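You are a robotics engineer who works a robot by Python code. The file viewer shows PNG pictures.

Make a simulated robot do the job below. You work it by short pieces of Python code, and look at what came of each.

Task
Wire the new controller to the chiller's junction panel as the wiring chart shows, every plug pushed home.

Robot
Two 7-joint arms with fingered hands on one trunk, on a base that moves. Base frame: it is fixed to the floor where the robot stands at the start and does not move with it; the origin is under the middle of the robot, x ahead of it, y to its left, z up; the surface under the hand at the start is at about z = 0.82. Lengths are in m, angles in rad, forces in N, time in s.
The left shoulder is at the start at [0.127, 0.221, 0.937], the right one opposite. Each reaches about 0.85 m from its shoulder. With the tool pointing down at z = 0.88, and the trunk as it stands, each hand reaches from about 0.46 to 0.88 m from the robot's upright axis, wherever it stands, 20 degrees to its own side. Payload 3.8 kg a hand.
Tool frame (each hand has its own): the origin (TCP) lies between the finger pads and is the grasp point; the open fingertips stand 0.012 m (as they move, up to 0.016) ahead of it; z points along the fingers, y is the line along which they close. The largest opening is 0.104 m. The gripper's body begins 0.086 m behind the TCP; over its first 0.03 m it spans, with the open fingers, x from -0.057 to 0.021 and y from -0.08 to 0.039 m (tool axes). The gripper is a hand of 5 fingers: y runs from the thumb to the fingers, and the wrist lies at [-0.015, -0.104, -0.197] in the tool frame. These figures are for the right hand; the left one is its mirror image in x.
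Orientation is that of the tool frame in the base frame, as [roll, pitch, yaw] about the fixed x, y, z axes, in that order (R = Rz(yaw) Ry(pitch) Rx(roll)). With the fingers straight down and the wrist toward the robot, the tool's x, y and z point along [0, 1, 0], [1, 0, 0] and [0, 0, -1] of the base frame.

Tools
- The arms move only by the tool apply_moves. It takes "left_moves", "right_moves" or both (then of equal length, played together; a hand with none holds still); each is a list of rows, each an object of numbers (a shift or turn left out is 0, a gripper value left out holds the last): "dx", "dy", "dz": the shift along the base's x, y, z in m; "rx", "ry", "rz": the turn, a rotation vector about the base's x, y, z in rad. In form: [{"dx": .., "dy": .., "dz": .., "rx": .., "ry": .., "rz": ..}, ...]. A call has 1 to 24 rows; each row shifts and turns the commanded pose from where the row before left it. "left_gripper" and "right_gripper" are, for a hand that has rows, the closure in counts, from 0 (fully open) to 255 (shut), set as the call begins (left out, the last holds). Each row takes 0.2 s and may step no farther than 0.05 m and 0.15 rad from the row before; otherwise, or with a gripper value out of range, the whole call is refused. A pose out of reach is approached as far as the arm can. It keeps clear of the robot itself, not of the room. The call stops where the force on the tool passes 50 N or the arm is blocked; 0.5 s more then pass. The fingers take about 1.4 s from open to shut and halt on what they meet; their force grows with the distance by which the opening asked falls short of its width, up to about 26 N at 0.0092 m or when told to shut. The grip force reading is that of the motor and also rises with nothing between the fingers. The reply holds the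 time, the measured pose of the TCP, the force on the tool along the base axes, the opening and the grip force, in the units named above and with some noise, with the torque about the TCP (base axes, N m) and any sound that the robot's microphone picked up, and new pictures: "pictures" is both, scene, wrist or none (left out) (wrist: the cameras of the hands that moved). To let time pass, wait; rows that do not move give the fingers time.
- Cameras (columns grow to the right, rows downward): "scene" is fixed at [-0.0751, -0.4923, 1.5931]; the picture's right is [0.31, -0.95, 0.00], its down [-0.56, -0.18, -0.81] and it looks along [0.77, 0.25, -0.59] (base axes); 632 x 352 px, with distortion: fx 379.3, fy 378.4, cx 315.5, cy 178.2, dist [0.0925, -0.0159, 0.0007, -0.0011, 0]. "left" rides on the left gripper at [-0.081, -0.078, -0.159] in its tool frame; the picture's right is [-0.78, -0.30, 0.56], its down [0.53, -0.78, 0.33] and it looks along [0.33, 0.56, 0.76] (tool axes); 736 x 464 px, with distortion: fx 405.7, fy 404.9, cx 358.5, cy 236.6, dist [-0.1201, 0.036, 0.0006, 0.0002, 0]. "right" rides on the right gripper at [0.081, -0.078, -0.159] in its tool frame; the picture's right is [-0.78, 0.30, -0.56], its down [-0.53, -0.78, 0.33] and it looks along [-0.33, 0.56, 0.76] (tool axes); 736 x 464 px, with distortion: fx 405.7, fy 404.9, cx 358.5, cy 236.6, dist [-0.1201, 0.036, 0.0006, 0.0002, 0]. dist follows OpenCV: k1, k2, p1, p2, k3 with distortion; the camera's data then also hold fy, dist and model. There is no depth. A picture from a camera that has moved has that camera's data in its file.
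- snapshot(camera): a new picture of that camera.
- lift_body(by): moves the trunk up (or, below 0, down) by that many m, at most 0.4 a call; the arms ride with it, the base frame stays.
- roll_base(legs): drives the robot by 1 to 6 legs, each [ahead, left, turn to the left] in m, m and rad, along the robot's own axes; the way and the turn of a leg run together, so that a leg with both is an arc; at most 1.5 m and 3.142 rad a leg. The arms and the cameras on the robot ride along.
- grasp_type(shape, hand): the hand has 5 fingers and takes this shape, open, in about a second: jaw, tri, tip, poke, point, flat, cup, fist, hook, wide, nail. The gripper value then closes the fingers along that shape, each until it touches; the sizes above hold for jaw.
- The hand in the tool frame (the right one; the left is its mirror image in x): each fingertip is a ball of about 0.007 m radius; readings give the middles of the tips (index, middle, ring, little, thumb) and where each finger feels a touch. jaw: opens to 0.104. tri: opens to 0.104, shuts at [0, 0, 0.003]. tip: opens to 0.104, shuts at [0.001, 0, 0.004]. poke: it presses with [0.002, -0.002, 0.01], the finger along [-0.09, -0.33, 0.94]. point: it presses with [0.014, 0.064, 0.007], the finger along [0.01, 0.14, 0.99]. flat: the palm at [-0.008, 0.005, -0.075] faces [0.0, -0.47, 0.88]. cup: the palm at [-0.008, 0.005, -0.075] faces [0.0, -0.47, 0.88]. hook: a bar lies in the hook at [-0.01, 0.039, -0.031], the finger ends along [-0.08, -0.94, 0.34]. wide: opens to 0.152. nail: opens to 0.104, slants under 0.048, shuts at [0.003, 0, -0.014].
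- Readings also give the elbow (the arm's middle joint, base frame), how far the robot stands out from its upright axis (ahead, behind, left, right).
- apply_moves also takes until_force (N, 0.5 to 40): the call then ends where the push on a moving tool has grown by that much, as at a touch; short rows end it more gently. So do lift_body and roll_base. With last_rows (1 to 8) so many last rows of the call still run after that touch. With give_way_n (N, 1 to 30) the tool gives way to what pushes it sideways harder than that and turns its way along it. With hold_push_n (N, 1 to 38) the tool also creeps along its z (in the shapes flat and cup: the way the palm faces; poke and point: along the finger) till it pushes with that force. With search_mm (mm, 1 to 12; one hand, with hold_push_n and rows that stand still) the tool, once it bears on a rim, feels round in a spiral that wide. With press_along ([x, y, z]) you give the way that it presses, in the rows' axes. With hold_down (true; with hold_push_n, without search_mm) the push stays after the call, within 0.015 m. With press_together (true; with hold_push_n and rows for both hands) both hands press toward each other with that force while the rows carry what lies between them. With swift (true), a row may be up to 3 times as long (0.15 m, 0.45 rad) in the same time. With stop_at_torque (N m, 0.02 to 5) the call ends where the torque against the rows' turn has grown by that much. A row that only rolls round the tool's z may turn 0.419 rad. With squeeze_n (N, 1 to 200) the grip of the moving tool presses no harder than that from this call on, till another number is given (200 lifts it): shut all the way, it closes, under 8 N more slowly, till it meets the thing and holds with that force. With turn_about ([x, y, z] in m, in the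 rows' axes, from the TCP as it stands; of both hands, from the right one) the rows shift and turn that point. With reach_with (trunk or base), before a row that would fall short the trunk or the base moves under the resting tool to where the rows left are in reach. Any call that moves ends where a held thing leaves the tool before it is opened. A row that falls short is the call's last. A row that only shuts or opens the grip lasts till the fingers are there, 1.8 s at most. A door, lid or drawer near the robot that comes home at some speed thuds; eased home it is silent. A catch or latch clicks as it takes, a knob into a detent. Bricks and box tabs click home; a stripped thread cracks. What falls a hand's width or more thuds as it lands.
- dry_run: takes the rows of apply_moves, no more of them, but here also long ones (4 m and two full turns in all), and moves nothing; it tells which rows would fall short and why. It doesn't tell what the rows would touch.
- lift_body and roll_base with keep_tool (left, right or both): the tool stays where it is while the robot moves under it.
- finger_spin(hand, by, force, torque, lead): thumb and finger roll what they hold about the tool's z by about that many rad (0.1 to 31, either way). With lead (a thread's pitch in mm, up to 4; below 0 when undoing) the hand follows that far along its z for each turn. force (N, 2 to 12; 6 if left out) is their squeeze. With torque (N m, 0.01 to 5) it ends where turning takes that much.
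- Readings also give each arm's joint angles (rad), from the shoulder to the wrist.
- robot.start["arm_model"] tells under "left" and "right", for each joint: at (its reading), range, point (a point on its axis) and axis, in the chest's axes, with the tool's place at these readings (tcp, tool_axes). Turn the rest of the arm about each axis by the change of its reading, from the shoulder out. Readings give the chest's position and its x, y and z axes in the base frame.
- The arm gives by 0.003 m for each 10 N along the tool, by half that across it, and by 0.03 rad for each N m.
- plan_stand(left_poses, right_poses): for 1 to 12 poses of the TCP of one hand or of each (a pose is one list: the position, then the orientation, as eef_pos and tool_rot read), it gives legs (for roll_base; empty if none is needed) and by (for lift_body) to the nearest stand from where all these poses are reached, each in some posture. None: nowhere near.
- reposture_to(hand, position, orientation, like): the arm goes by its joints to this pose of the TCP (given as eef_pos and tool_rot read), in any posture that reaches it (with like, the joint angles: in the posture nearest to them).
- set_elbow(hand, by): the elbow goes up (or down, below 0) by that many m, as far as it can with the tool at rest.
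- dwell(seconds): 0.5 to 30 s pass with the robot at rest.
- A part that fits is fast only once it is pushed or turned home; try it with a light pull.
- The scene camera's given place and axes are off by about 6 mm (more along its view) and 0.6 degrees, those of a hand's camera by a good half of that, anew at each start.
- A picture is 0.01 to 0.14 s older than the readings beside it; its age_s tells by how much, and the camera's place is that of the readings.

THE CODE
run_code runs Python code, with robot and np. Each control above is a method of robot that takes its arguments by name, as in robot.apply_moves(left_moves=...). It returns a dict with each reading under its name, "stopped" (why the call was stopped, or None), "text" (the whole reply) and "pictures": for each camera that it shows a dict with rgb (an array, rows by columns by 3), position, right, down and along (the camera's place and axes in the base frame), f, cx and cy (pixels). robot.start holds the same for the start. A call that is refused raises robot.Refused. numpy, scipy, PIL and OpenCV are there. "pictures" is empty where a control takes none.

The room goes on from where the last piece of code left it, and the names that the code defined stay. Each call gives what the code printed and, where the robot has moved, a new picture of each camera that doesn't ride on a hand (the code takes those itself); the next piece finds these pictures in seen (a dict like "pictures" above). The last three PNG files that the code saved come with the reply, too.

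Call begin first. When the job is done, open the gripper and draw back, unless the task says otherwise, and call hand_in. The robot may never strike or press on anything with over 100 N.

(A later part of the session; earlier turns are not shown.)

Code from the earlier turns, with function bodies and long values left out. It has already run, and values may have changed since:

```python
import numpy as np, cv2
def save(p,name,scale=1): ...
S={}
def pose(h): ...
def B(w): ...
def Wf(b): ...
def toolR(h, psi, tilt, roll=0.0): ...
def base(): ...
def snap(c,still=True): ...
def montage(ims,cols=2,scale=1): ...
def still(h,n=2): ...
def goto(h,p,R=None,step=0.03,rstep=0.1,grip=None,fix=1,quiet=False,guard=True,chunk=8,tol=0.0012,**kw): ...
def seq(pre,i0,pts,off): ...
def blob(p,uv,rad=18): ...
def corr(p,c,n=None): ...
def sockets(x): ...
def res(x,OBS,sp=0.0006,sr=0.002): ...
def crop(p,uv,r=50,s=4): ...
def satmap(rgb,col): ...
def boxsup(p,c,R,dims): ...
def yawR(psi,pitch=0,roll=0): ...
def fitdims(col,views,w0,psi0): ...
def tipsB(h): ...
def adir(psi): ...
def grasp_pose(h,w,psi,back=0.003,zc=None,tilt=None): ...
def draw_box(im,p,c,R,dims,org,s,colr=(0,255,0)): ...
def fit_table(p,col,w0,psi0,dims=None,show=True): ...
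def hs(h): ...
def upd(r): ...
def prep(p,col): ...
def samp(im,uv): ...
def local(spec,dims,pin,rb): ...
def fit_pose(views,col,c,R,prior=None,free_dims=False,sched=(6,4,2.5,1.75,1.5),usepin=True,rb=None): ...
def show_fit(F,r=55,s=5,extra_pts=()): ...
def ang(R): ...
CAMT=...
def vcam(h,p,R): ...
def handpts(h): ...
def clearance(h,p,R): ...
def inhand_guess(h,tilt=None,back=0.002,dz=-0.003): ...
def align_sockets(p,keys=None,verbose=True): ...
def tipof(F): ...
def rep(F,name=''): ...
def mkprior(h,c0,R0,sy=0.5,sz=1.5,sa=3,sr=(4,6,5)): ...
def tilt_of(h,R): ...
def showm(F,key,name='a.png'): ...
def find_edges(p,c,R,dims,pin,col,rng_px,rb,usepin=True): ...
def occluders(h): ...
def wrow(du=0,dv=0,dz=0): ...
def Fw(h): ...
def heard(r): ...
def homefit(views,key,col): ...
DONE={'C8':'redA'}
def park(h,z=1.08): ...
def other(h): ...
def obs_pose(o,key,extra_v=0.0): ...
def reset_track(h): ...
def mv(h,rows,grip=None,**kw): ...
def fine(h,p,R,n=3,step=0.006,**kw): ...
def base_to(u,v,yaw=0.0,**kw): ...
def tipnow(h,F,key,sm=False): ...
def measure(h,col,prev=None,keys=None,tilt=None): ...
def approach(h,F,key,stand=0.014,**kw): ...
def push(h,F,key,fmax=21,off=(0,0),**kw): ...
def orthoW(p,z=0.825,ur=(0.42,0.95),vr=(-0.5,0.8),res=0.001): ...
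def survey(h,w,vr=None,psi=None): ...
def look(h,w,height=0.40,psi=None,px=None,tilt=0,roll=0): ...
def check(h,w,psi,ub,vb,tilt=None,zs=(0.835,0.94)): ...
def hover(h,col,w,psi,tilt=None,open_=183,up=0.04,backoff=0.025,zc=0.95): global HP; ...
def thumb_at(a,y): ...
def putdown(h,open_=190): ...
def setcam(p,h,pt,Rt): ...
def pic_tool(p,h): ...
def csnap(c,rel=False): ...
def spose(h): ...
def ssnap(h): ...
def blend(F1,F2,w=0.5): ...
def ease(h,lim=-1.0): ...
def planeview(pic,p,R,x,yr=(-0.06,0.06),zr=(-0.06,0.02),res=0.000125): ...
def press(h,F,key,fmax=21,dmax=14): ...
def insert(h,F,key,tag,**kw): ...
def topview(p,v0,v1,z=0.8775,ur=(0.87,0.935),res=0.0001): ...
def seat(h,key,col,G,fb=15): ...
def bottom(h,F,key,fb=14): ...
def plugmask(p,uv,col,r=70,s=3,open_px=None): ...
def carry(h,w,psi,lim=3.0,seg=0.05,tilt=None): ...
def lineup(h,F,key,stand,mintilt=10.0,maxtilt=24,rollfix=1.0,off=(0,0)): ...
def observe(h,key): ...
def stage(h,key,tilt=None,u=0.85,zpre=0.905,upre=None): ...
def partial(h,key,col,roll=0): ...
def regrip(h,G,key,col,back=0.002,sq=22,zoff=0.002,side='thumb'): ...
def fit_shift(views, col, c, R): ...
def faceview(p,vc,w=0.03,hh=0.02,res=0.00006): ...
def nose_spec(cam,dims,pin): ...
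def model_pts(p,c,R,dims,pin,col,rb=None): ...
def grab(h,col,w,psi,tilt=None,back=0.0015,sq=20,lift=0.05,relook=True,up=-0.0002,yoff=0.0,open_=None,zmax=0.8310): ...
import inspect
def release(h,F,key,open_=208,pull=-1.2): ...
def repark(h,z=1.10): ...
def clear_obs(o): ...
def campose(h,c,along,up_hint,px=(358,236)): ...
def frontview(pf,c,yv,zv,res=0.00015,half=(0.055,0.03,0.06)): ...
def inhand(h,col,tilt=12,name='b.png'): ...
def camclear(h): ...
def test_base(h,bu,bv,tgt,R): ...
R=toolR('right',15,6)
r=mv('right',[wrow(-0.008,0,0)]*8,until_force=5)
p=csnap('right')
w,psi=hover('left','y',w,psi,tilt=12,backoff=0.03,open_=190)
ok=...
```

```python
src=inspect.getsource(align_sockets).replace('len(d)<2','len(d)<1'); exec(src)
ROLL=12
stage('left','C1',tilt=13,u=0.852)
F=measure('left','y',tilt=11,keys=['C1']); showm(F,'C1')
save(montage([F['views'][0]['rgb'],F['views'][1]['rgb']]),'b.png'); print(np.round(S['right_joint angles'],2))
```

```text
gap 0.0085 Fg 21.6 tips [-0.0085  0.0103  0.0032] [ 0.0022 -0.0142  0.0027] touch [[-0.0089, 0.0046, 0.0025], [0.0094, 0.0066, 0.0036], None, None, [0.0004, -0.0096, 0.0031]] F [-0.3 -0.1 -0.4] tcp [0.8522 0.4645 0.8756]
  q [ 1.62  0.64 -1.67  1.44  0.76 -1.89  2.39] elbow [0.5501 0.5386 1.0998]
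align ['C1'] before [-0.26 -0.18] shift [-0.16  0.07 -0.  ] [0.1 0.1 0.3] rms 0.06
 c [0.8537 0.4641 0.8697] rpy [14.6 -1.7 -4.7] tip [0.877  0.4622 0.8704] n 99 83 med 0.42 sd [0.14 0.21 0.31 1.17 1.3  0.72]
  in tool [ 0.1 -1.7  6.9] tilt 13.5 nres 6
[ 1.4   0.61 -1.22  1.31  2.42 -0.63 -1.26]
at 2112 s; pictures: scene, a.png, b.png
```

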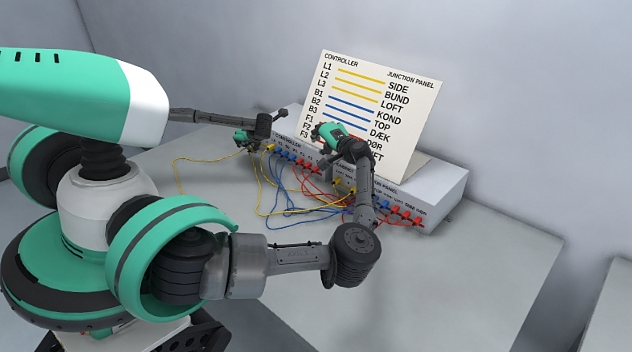

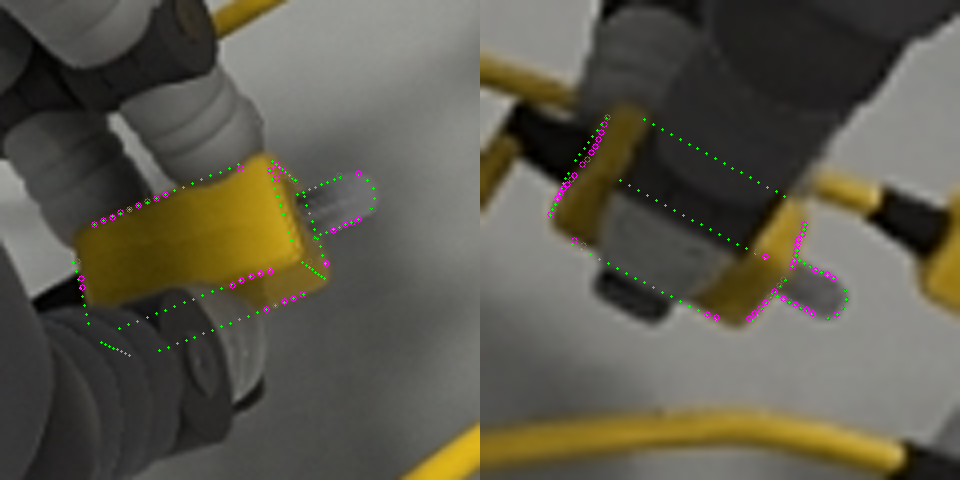

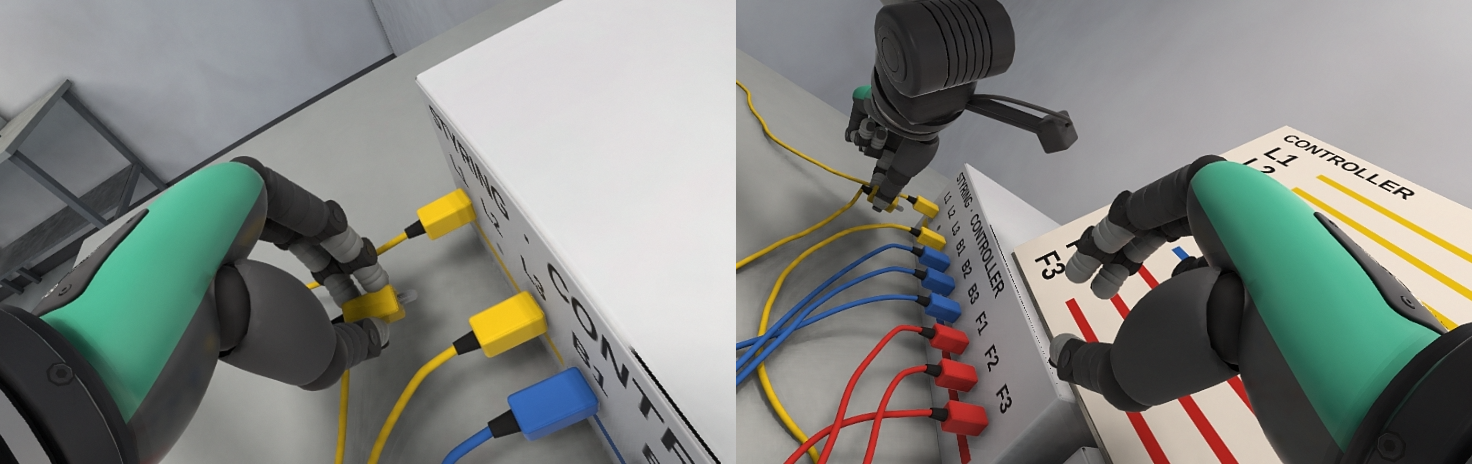

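```python
F2=approach('left',F,'C1',stand=0.018,rollfix=0.0,mintilt=13)
print(((F2['ct']+F2['Rt'][:,0]*0.023-F['ct']-F['Rt'][:,0]*0.023)*1e3).round(1)); hs('left'); print(camclear('left'))
```

```text
align ['C1'] before [-0.38 -0.16] shift [-0.21  0.07 -0.05] [0.  0.2 0.3] rms 0.08
 c [0.8799 0.4621 0.8726] rpy [15.7  3.1  4.7] tip [0.9032 0.4641 0.8714] n 82 64 med 0.54 sd [0.11 0.26 0.35 1.38 1.41 0.63]
  in tool [-0.6 -2.4  5.1] tilt 11.7 nres 11
  tip-socket mm [-17.9   0.    0.5]
[-0.3  0.8  0.1]
gap 0.0086 Fg 22.4 tips [-0.0086  0.0093  0.0034] [ 0.0013 -0.0144  0.0025] touch [[-0.0081, 0.0051, 0.0028], [0.009, 0.0059, 0.0034], None, None, [0.0009, -0.0091, 0.0026]] F [ 0.1  0.3 -0.2] tcp [0.8779 0.4634 0.8778]
(array([0.9319, 0.3552, 1.0304]), 0.0458)
at 2116 s; pictures: scene, a.png
```

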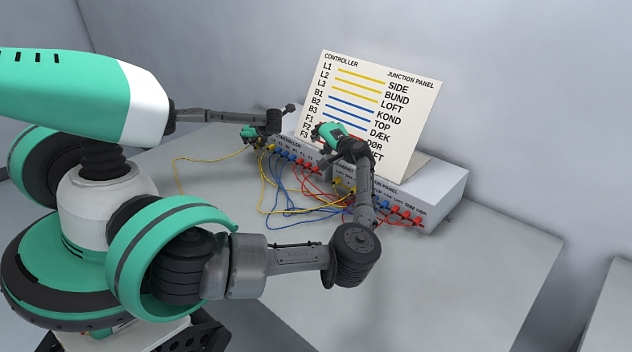

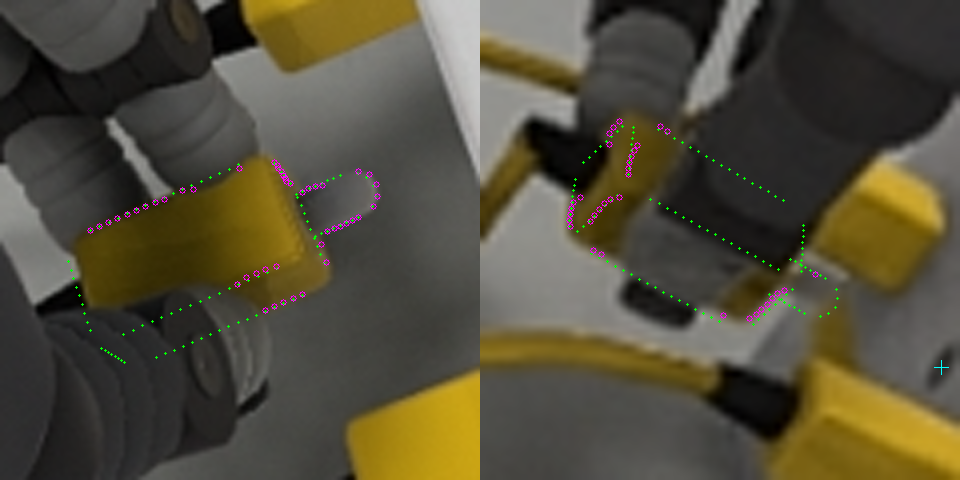

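```python
Fb=blend(F,F2,0.5)
st=push('left',Fb,'C1',rollfix=0.0,mintilt=13); print(st); hs('left'); print(camclear('left'))
if st=='home':
    release('left',Fb,'C1',open_=212); DONE['C1']='yelC'
```

```text
cmd 1 [0.9 0.1 1. ] [-1.6 -1.4 -0.7]  
  cmd 3 [2.1 0.5 1.4] [-2.8 -1.7 -0.6]  
  cmd 5 [ 3.5  1.3 -0.8] [-4.7 -1.4 -0.1]  
  cmd 7 [ 4.6 -0.6  0.3] [-6.5 -2.2  0.2]  
  cmd 9 [5.1 0.1 0.6] [-8.7 -1.8 -0.3]  
  cmd 11 [7.2 0.6 1.2] [-11.5  -1.    0.6]  
  cmd 13 [ 8.9 -0.6  0.4] [-8.9 -1.8  0.2] snap 
  cmd 14 [11.   0.3  0.7] [-9.  -2.5  0.8]  
home
gap 0.0083 Fg 22.5 tips [-0.008   0.0102  0.0042] [ 0.0015 -0.0134  0.0026] touch [[-0.0071, 0.006, 0.0043], [0.0072, 0.0056, 0.003], None, None, [0.001, -0.0087, 0.0029]] F [-9.  -2.5  0.8] tcp [0.9071 0.4651 0.8775]
(array([0.9528, 0.3541, 1.0309]), 0.0278)
  bottom [11.8 -0.3  0.3] [-16.5  -1.3   0.3] 3
  ease [-16.5, -13.3, -5.2, -1.7, -2.5, 0.1] [ 0.1 -2.2  0.2] [ 8.7 -1.3  0. ] 
gap 0.0208 Fg 0.1 tips [-0.0097  0.0152  0.0045] [-0.0016 -0.0181  0.0017] touch [None, None, None, None, [-0.0008, -0.0276, -0.0053]] F [-0.6  2.6  0.9] tcp [0.9031 0.4645 0.8772]
 
C1 c [0.9073 0.4634 0.8707] rpy [10.8 -1.3 -0.1] tip [0.9306 0.4634 0.8712] n 138 121 med 0.59 sd [0.12 0.12 0.22 0.76 1.07 0.67]
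  offset from home mm [ 0.07 -0.63 -0.19]
at 2141 s; pictures: scene, b.png
```

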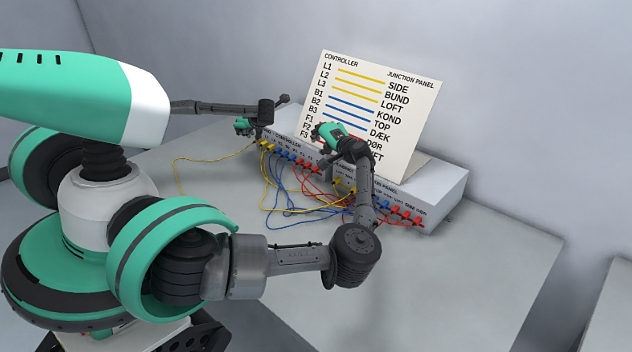

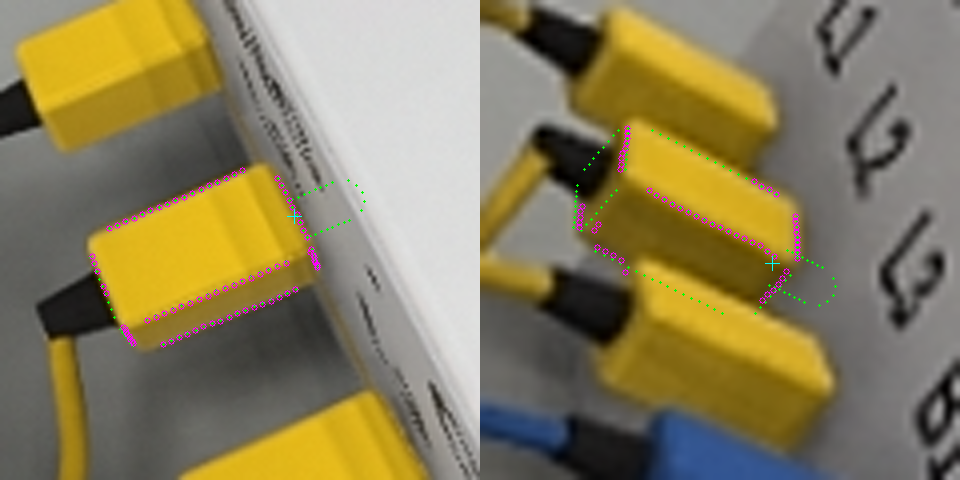

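```python
ROLL=0
clear_obs('right')
goto('left',B([0.80,0.464,0.97]),toolR('left',-10,11),quiet=True,fix=0); park('left')
base_to(0.06,0.10)
p=look('left',(0.60,0.42),0.34,psi=-90,roll=10)
save(orthoW(p,ur=(0.42,0.92),vr=(0.0,0.78),res=0.0008),'b.png')
w,psi,im=fit_table(p,'y',(0.548,0.39),-100)
w,psi=hover('left','y',w,psi,tilt=12,backoff=0.03,open_=190); print(np.round(S['left_joint angles'],2))
```

```text
right reparked [ 0.6809 -0.1875  1.0998] [ 2.05  1.57 -1.35  2.11  1.51 -1.48  0.55] None 
left at [0.7994 0.4619 0.9677] err mm [0.6 2.1 2.3] rot [0.    0.001 0.003] F [-0.8, 0.5, -0.1] q [ 1.72  0.92 -1.47  1.8   0.95 -1.92  2.2 ] elb [0.5  0.6  1.13] []
base [0.063 0.095 0.001] None []
plug y [0.5456 0.3906 0.8277] psi -101.3 rms 0.60
left at [0.5527 0.4227 0.8728] err mm [-0.7  0.  -0.2] rot [0.005 0.002 0.001] F [1.1, -0.7, -0.3] q [ 1.56  1.55 -1.59  1.99  1.52 -0.72  0.3 ] elb [0.16 0.61 1.12] []
plug y [0.5461 0.3914 0.8277] psi -101.7 rms 0.61
[ 1.56  1.56 -1.59  1.99  1.51 -0.71  0.3 ]
at 2157 s; pictures: scene, b.png, a.png
```

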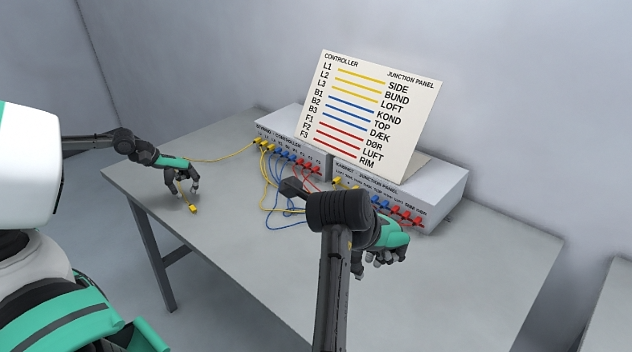

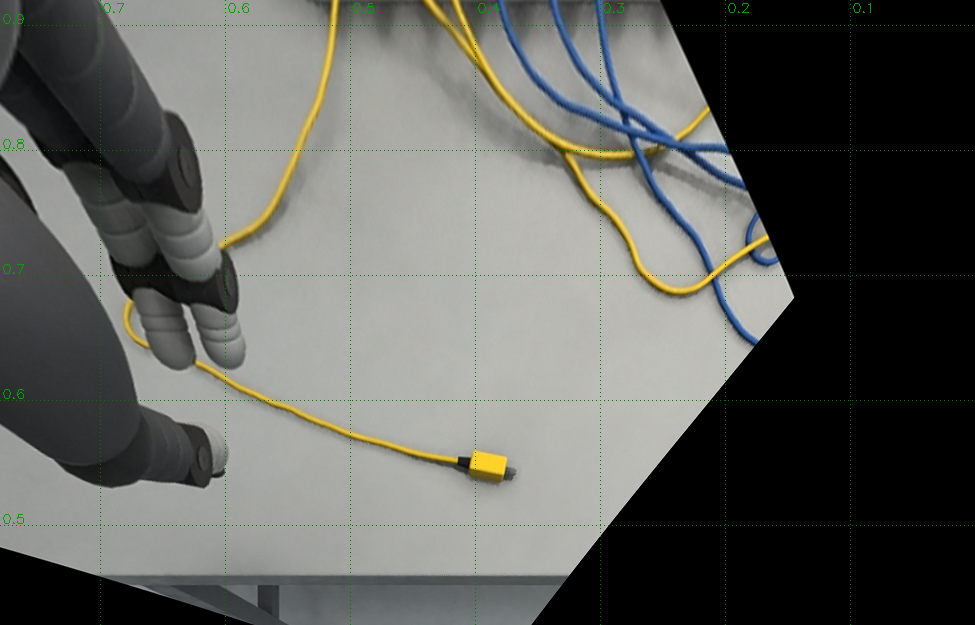

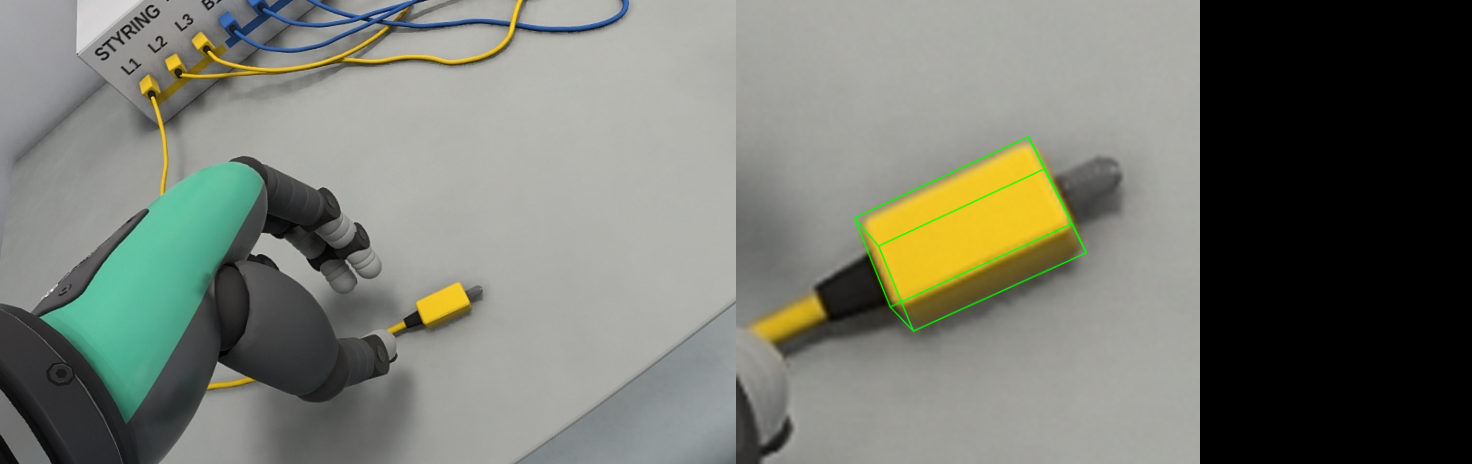

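```python
ok=grab('left','y',w,psi,tilt=12,open_=192,back=0.0022,lift=0.06,sq=22); print(ok)
if ok: G=inhand('left','y',tilt=12)
if ok: ok=carry('left',(0.60,0.32,0.97),-85,tilt=12)
if ok:
    base_to(0.16,-0.08,keep_tool='left')
    ok=carry('left',(0.70,0.15,0.97),-45,tilt=12)
if ok:
    base_to(0.24,-0.205,keep_tool='left')
    ok=carry('left',(0.80,0.0845,0.935),0,tilt=13)
hs('left'); G=inhand('left','y',tilt=12,name='a.png')
p=csnap('left'); save(p['rgb'],'b.png')
```

```text
relook [-0.4  0.5 -0. ] psi -101.1 60 48
touchdown True tips z [0.8313 0.8284 0.8309] [None, [0.0127, 0.0181, 0.0115], None, None, None]
 
gap 0.0109 Fg 17.8 tips [-0.0083  0.0117  0.0037] [-0.0003 -0.0113  0.0036] touch [[-0.0077, 0.0086, 0.0041], [0.0092, 0.0084, 0.0021], None, None, [0.0003, -0.0071, 0.003]] F [-0.1  0.4 -0.4] tcp [0.5467 0.394  0.8944]
True
in tool [-1.9 -0.6  7.4] rel rpy [1.8 0.3 0.1] 51 45
carried to [0.5978 0.3214 0.9698] pull [0.2, 0.2, 0.5] gap 0.0108 err 2.6
base [ 0.154 -0.084  0.001] None []
carried to [0.7012 0.1518 0.9686] pull [0.4, 0.4, 0.2, 0.4] gap 0.0108 err 2.6
base [ 0.236 -0.201 -0.002] None []
carried to [0.801  0.0849 0.9356] pull [0.4, 0.6, 0.3] gap 0.0102 err 1.2
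gap 0.0102 Fg 18.1 tips [-0.0089  0.0117  0.0031] [ 0.     -0.0126  0.0031] touch [[-0.0086, 0.0067, 0.0031], [0.008, 0.0078, 0.0031], None, None, [-0.0005, -0.0068, 0.0031]] F [0.3 0.1 0.1] tcp [0.801  0.0849 0.9356]
in tool [-1.1 -0.3  7.4] rel rpy [ 2.9 -0.4 -0.8] 51 47
at 2192 s; pictures: scene, a.png, b.png
```

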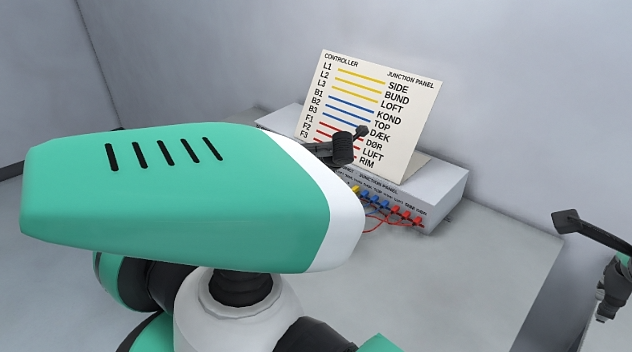

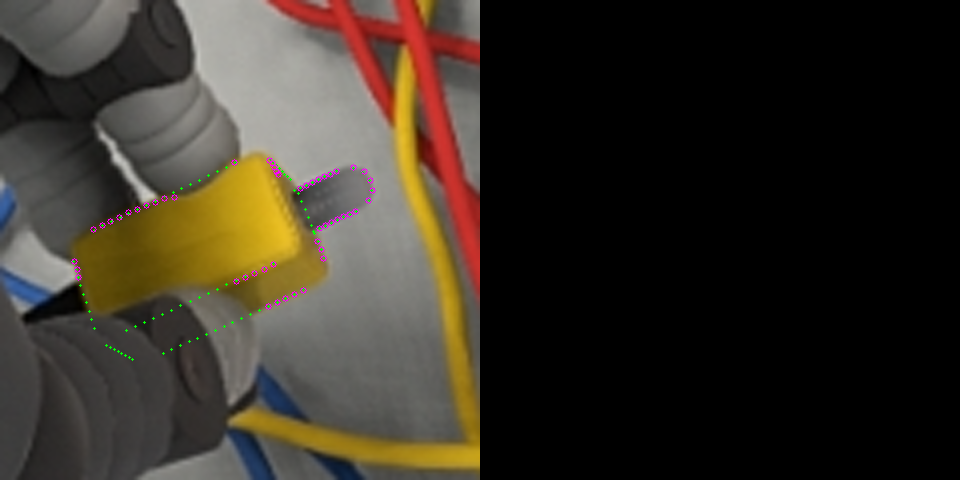

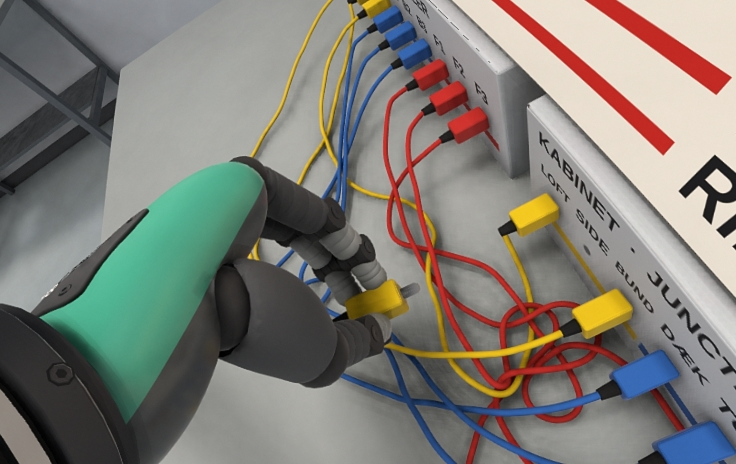

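```python
ROLL=12
test_base('left',*base()[:2],[0.914,0.0845,0.877],toolR('left',0,14,12))
stage('left','J1',tilt=14,u=0.853,upre=0.845)
F=measure('left','y',tilt=12,keys=['J1']); showm(F,'J1')
save(montage([F['views'][0]['rgb'],F['views'][1]['rgb']]),'b.png'); print(np.round(S['right_joint angles'],2))
```

```text
(np.float64(0.23609533192846893), np.float64(-0.20132710756772443)) every row is in reach | left fingertips at the last pose, as now bent (base frame): [[0.887, -0.268, 0.879], [0.872, -0.261, 0.875], [0.83, -0.276, 0.932], [0.818, -0.271, 0.934], [0.87, -0.286, 0.872]]
gap 0.0103 Fg 18.3 tips [-0.0074  0.0122  0.0028] [-0.0003 -0.0126  0.0029] touch [[-0.0077, 0.007, 0.0032], [0.008, 0.0065, 0.0032], None, None, [0.0002, -0.0085, 0.0033]] F [0.2 0.2 0.5] tcp [0.8508 0.085  0.8791]
  q [ 1.55  0.61 -1.57  1.42  0.67 -1.92  2.35] elbow [0.5473 0.1618 1.0827]
align ['J1'] before [-0.21 -0.03] shift [-0.1   0.02 -0.05] [-0.   0.1  0.2] rms 0.04
 c [0.8561 0.0855 0.8726] rpy [13.7 -6.4 -4.1] tip [0.8793 0.0838 0.8752] n 93 74 med 0.67 sd [0.14 0.21 0.28 1.19 1.41 0.72]
  in tool [-2.7 -0.5  7.2] tilt 14.2 nres 6
[ 1.4   0.61 -1.22  1.28  2.45 -0.65 -1.28]
at 2202 s; pictures: scene, a.png, b.png
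```

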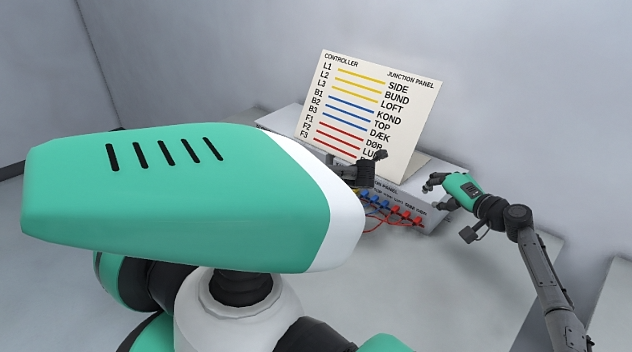

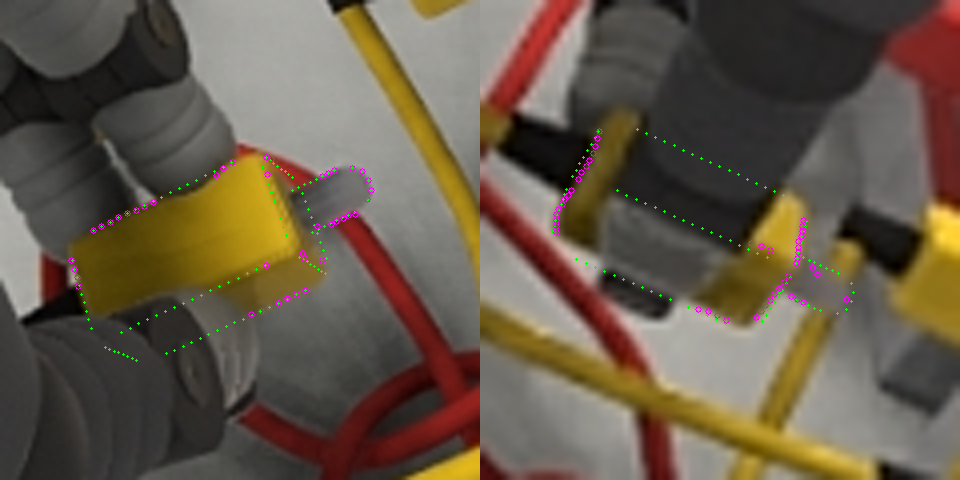

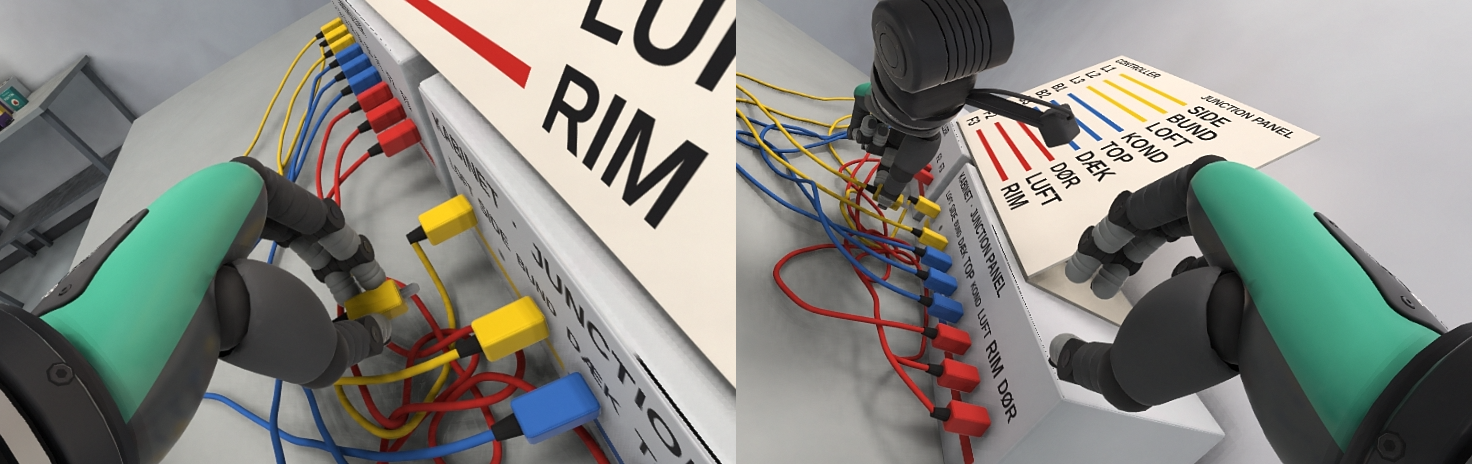

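```python
F2=approach('left',F,'J1',stand=0.019,rollfix=0.0,mintilt=13)
print(((F2['ct']+F2['Rt'][:,0]*0.023-F['ct']-F['Rt'][:,0]*0.023)*1e3).round(1)); showm(F2,'J1','b.png')
F3=approach('left',blend(F,F2,0.55),'J1',stand=0.016,rollfix=0.0,mintilt=13)
print(((F3['ct']+F3['Rt'][:,0]*0.023-F2['ct']-F2['Rt'][:,0]*0.023)*1e3).round(1)); hs('left'); print(camclear('left'))
```

```text
align ['J1'] before [-0.25  0.06] shift [-0.1 -0.  -0.1] [-0.1  0.2  0.1] rms 0.05
 c [0.8786 0.0844 0.8682] rpy [ 8.8 -5.3  0.5] tip [0.9019 0.0846 0.8704] n 68 53 med 0.61 sd [0.14 0.21 0.27 1.21 1.47 0.9 ]
  in tool [-2.5 -0.5  7.1] tilt 12.2 nres 11
  tip-socket mm [-19.4   0.1  -0.3]
[0.2 0.3 0. ]
align ['J1'] before [-0.29  0.17] shift [-0.09 -0.03 -0.16] [-0.2  0.2  0.1] rms 0.07
 c [0.882  0.084  0.8683] rpy [ 9.9 -4.  -0. ] tip [0.9053 0.084  0.8699] n 86 59 med 0.91 sd [0.14 0.25 0.32 1.44 1.65 1.02]
  in tool [-2.5 -0.9  6.7] tilt 12.7 nres 16
  tip-socket mm [-16.   -0.5  -0.7]
[ 0.  -0.8  0.2]
gap 0.0096 Fg 17.3 tips [-0.009   0.0125  0.0035] [ 0.0004 -0.0125  0.0034] touch [[-0.0087, 0.0073, 0.0038], [0.0088, 0.0074, 0.0032], None, None, [-0.0002, -0.0081, 0.0033]] F [ 0.3 -0.3 -0.1] tcp [0.8779 0.084  0.8749]
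(array([ 0.9275, -0.0259,  1.0278]), 0.0483)
at 2208 s; pictures: scene, b.png, a.png
```

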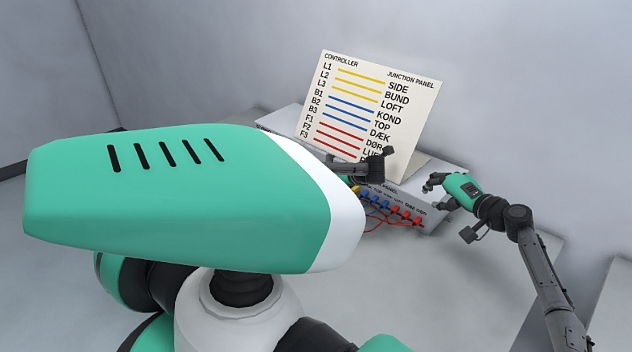

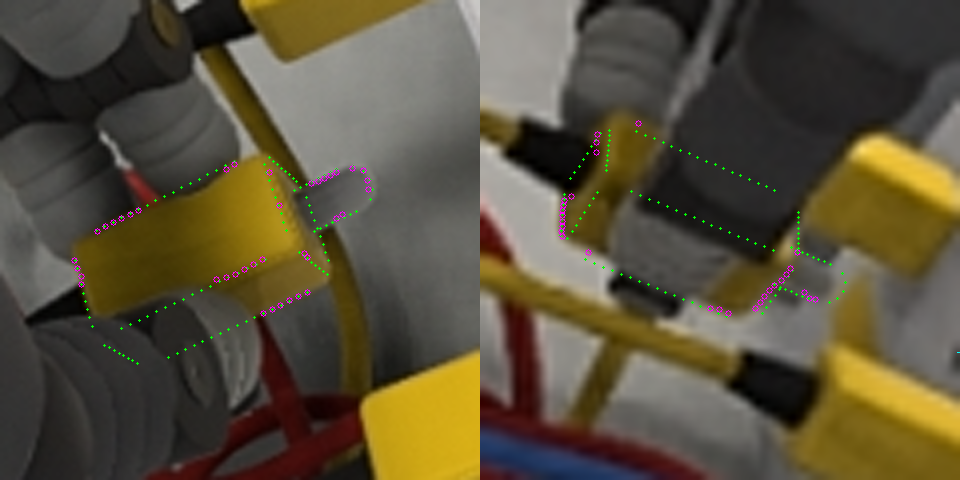

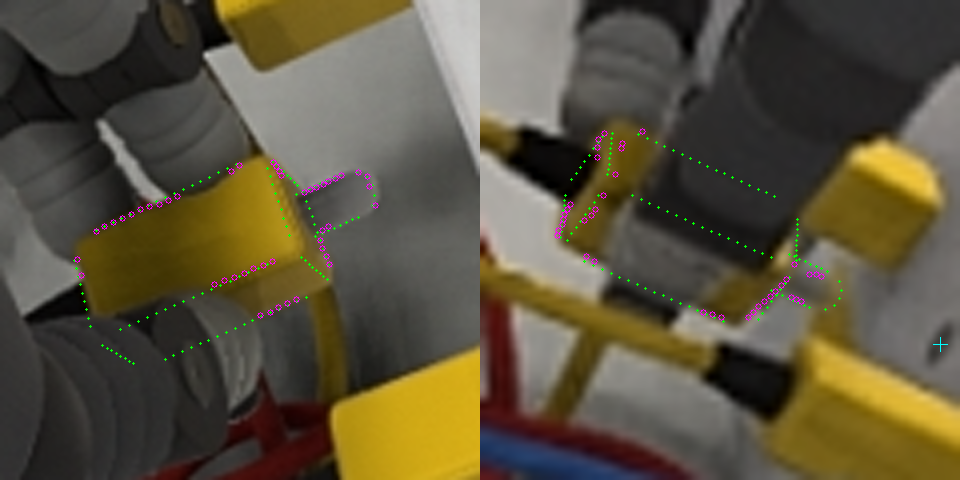

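```python
Fb=blend(F2,F3,0.5)
st=push('left',Fb,'J1',rollfix=0.0,mintilt=14); print(st); hs('left'); print(camclear('left'))
save(csnap('right')['rgb'],'a.png')
if st=='home':
    release('left',Fb,'J1',open_=214); DONE['J1']='yelA'
```

```text
cmd 1 [0.6 1.7 0.8] [-2.6 -0.3 -0.6]  
  cmd 3 [ 1.5 -1.1  1.4] [-1.6 -1.4  0.5]  
  cmd 5 [3.4 1.4 1.1] [-3.5 -1.5  0.6]  
  cmd 7 [6.4 0.6 1.5] [-4.9 -1.6  1. ]  
  cmd 9 [ 6.8 -0.7  1.7] [-7.1 -2.5  0.6]  
  cmd 11 [ 7.7 -1.4  1.7] [-9.4 -1.9  1. ]  
  cmd 13 [ 9.  -0.5  0.7] [-12.5  -1.5   1.2]  
  cmd 15 [10.7 -1.7  0.9] [-10.   -1.2   1.1] snap 
  cmd 16 [10.7 -1.7  1. ] [-10.7  -1.7   1.7]  
home
gap 0.0105 Fg 25.4 tips [-0.0072  0.0115  0.0027] [ 0.0013 -0.0116  0.0017] touch [[-0.0076, 0.0067, 0.0029], [0.0092, 0.0078, 0.003], None, None, [0.0014, -0.007, 0.0031]] F [-10.7  -1.7   1.7] tcp [0.9046 0.082  0.8752]
(array([ 0.9502, -0.0282,  1.0291]), 0.0292)
  bottom [11.9 -0.6  2.5] [-16.   -2.7   1.2] 2
  ease [-16.0, -11.8, -5.2, -2.0, -0.1] [-0.1 -2.8  1.7] [ 8.9 -1.4  2.3] 
gap 0.018 Fg 0.0 tips [-0.0083  0.0138  0.0032] [-0.0004 -0.015   0.0015] touch [[-0.0069, 0.007, 0.0035], None, None, None, [0.0004, -0.0225, -0.0035]] F [-1.3  2.4  1.4] tcp [0.9037 0.0837 0.8757]
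 
J1 c [0.9075 0.084  0.8713] rpy [11.2 -1.3 -0.5] tip [0.9309 0.0838 0.8718] n 102 94 med 0.48 sd [0.12 0.15 0.28 0.75 1.05 0.59]
  offset from home mm [ 0.16 -0.49  0.67]
at 2232 s; pictures: scene, a.png, b.png
```

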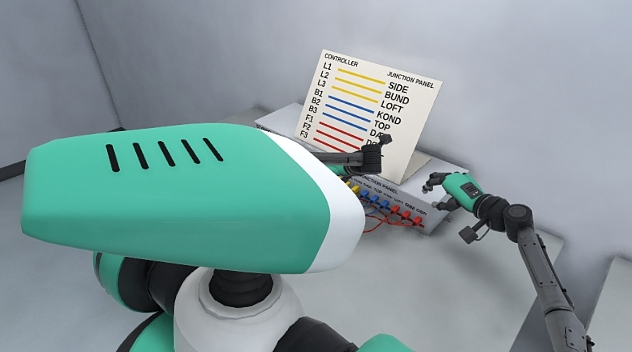

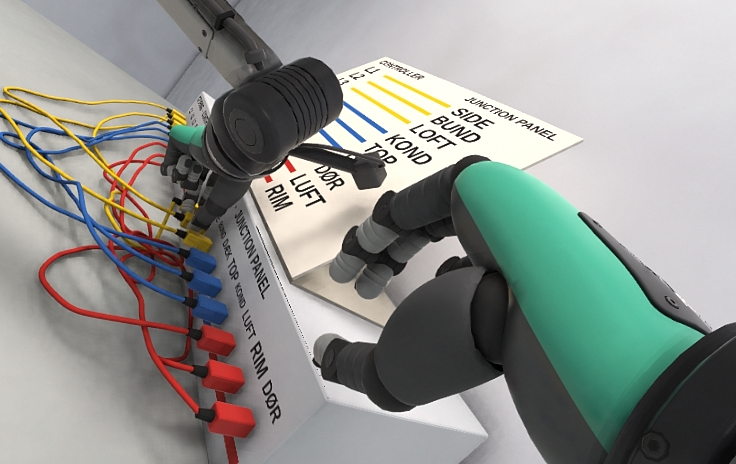

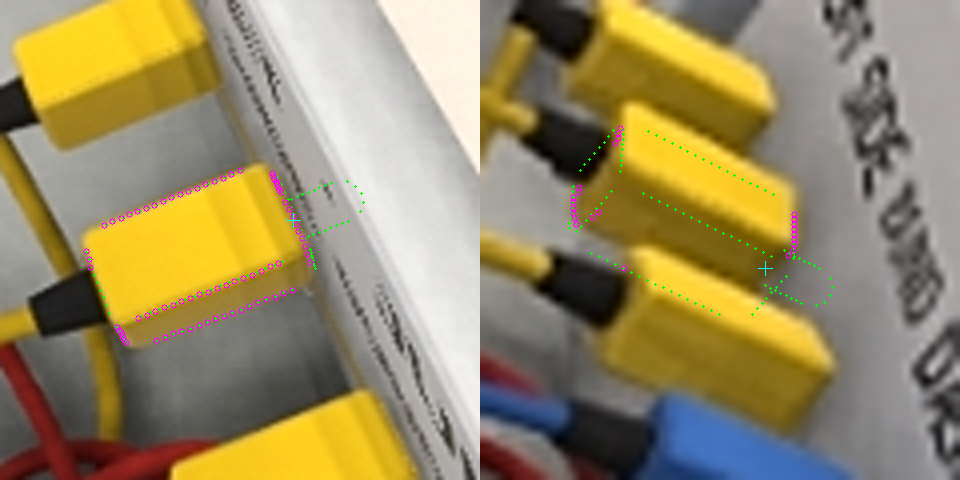

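```python
ROLL=0
clear_obs('right')
goto('left',B([0.80,0.0845,0.98]),toolR('left',-10,11),quiet=True,fix=0)
print(DONE)
def inspect_at(v,height=0.20,du=-0.035):
    # left camera nearly above the plug row, looking down
    c=B([0.905+du,v,0.871+height]); R=toolR('left',-15,14)
    return c-R@CAMT['left'][0],R
views=[]
for bv,vs in [(-0.30,(-0.125,-0.025)),(-0.17,(0.085,)),(0.03,(0.25,0.355)),(0.19,(0.465,))]:
    base_to(0.21,bv)
    for v in vs:
        pl,Rl=inspect_at(v,0.22,-0.03); goto('left',pl,Rl,quiet=True,fix=0); still('left',4); views.append((v,csnap('left'))); print(v,Wf(pose('left')[0]),camclear('left'))
    goto('left',pose('left')[0]+B([-0.05,0,0.04]),quiet=True,fix=0)
save(montage([views[0][1]['rgb'],views[1][1]['rgb'],views[2][1]['rgb'],views[3][1]['rgb'],views[4][1]['rgb'],views[5][1]['rgb']],2),'a.png')
```

```text
right at [ 0.7818 -0.2507  1.0644] err mm [ 0.4 -0.1 -3.5] rot [0.001 0.001 0.002] F [-0.6, 0.4, 0.5] q [ 1.48  1.02 -1.23  1.83  2.42 -0.55 -1.01] elb [ 0.47 -0.66  1.09] []
right reparked [ 0.6769 -0.5603  1.1011] [ 2.06  1.58 -1.35  2.11  1.52 -1.48  0.53] None 
left at [0.7993 0.0854 0.9829] err mm [ 0.7 -0.9 -2.9] rot [-0.002  0.001 -0.007] F [-0.3, 0.0, 0.4] q [ 1.79  0.89 -1.52  1.78  1.   -1.93  2.21] elb [0.5  0.22 1.14] []
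{'C8': 'redA', 'J7': 'redA', 'C7': 'redB', 'J6': 'redB', 'J0': 'yelB', 'J8': 'redC', 'C6': 'redC', 'C0': 'yelA', 'J5': 'bluC', 'J4': 'bluB', 'C5': 'bluA', 'J3': 'bluA', 'C4': 'bluB', 'C3': 'bluC', 'C2': 'yelB', 'J2': 'yelC', 'C1': 'yelC', 'J1': 'yelA'}
base [ 0.215 -0.295  0.005] None []
-0.125 [ 0.8548 -0.0382  0.9165] (array([ 0.8735, -0.1234,  1.0906]), 0.1264)
-0.025 [0.8581 0.0601 0.9165] (array([ 0.8768, -0.0251,  1.0906]), 0.1236)
base [ 0.211 -0.174  0.003] None []
0.085 [0.8557 0.1701 0.9187] (array([0.8742, 0.0836, 1.0922]), 0.1266)
base [0.207 0.031 0.003] None []
left at [0.8562 0.3329 0.9192] err mm [ 0.3  2.9 -2.1] rot [-0.001  0.001 -0.001] F [-0.6, 0.5, 0.2] q [ 1.67  0.75 -1.54  1.43  0.84 -1.63  2.05] elb [0.5  0.43 1.11] []
0.25 [0.8563 0.3328 0.9188] (array([0.8748, 0.2465, 1.0924]), 0.1261)
0.355 [0.8584 0.4396 0.9172] (array([0.8771, 0.3536, 1.0909]), 0.1235)
base [0.208 0.189 0.004] None []
left at [0.8571 0.548  0.9192] err mm [-0.7  2.7 -2.1] rot [-0.003 -0.003 -0.005] F [0.7, 0.3, -0.2] q [ 1.66  0.85 -1.52  1.42  0.84 -1.56  1.96] elb [0.48 0.61 1.12] []
0.465 [0.8568 0.5482 0.9195] (array([0.8756, 0.4626, 1.0934]), 0.126)
at 2262 s; pictures: scene, a.png
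```

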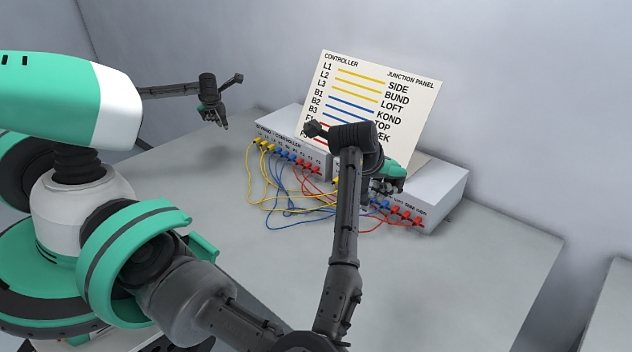

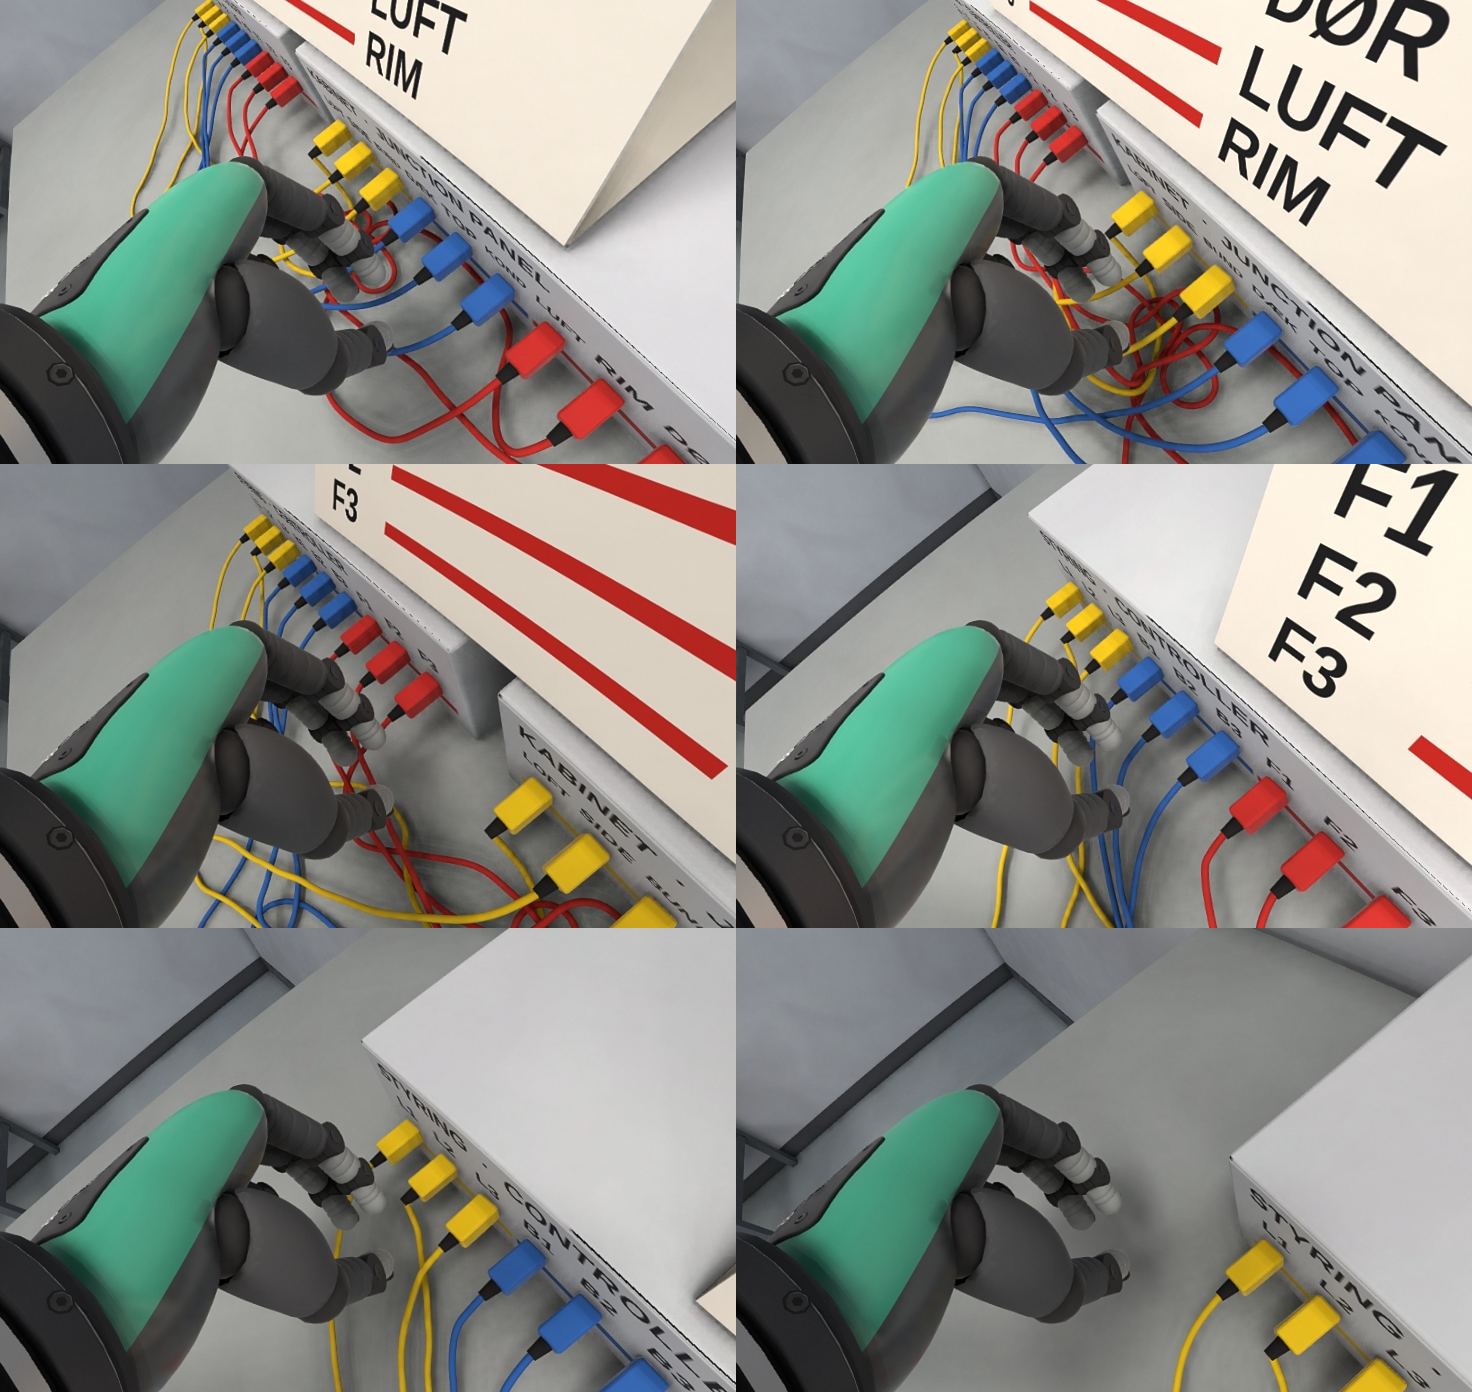

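```python
goto('left',pose('left')[0]+B([-0.05,0,0.04]),quiet=True,fix=0)
base_to(0.21,-0.33)
pl,Rl=inspect_at(-0.20,0.22,-0.03); goto('left',pl+B([-0.03,0,0.05]),Rl,quiet=True,fix=0); goto('left',pl,Rl,quiet=True,fix=0); still('left',4); v8=csnap('left')
goto('left',pose('left')[0]+B([-0.07,0,0.07]),quiet=True,fix=0)
def tv(p,v0,v1): 
    im=topview(p,v0,v1,ur=(0.875,0.93),res=0.00015); return np.clip((im/255.)**0.8*255,0,255).astype(np.uint8)
A=[tv(views[4][1],0.34,0.52),tv(views[3][1],0.232,0.412),tv(views[2][1],0.11,0.29)]
Bv=[tv(views[1][1],-0.04,0.14),tv(views[0][1],-0.15,0.03),tv(v8,-0.19,-0.01)]
wmin=min(x.shape[1] for x in A+Bv)
save(np.vstack([x[:,:wmin] for x in A]),'a.png'); save(np.vstack([x[:,:wmin] for x in Bv]),'b.png')
```

```text
left at [0.7576 0.548  0.9985] err mm [-3.5  1.4  0.5] rot [ 0.    -0.003 -0.001] F [-0.2, 0.1, 0.1] q [ 1.78  1.13 -1.45  1.89  0.94 -1.8   2.01] elb [0.41 0.66 1.14] []
base [ 0.216 -0.318  0.024] None []
at 2272 s; pictures: scene, a.png, b.png
```

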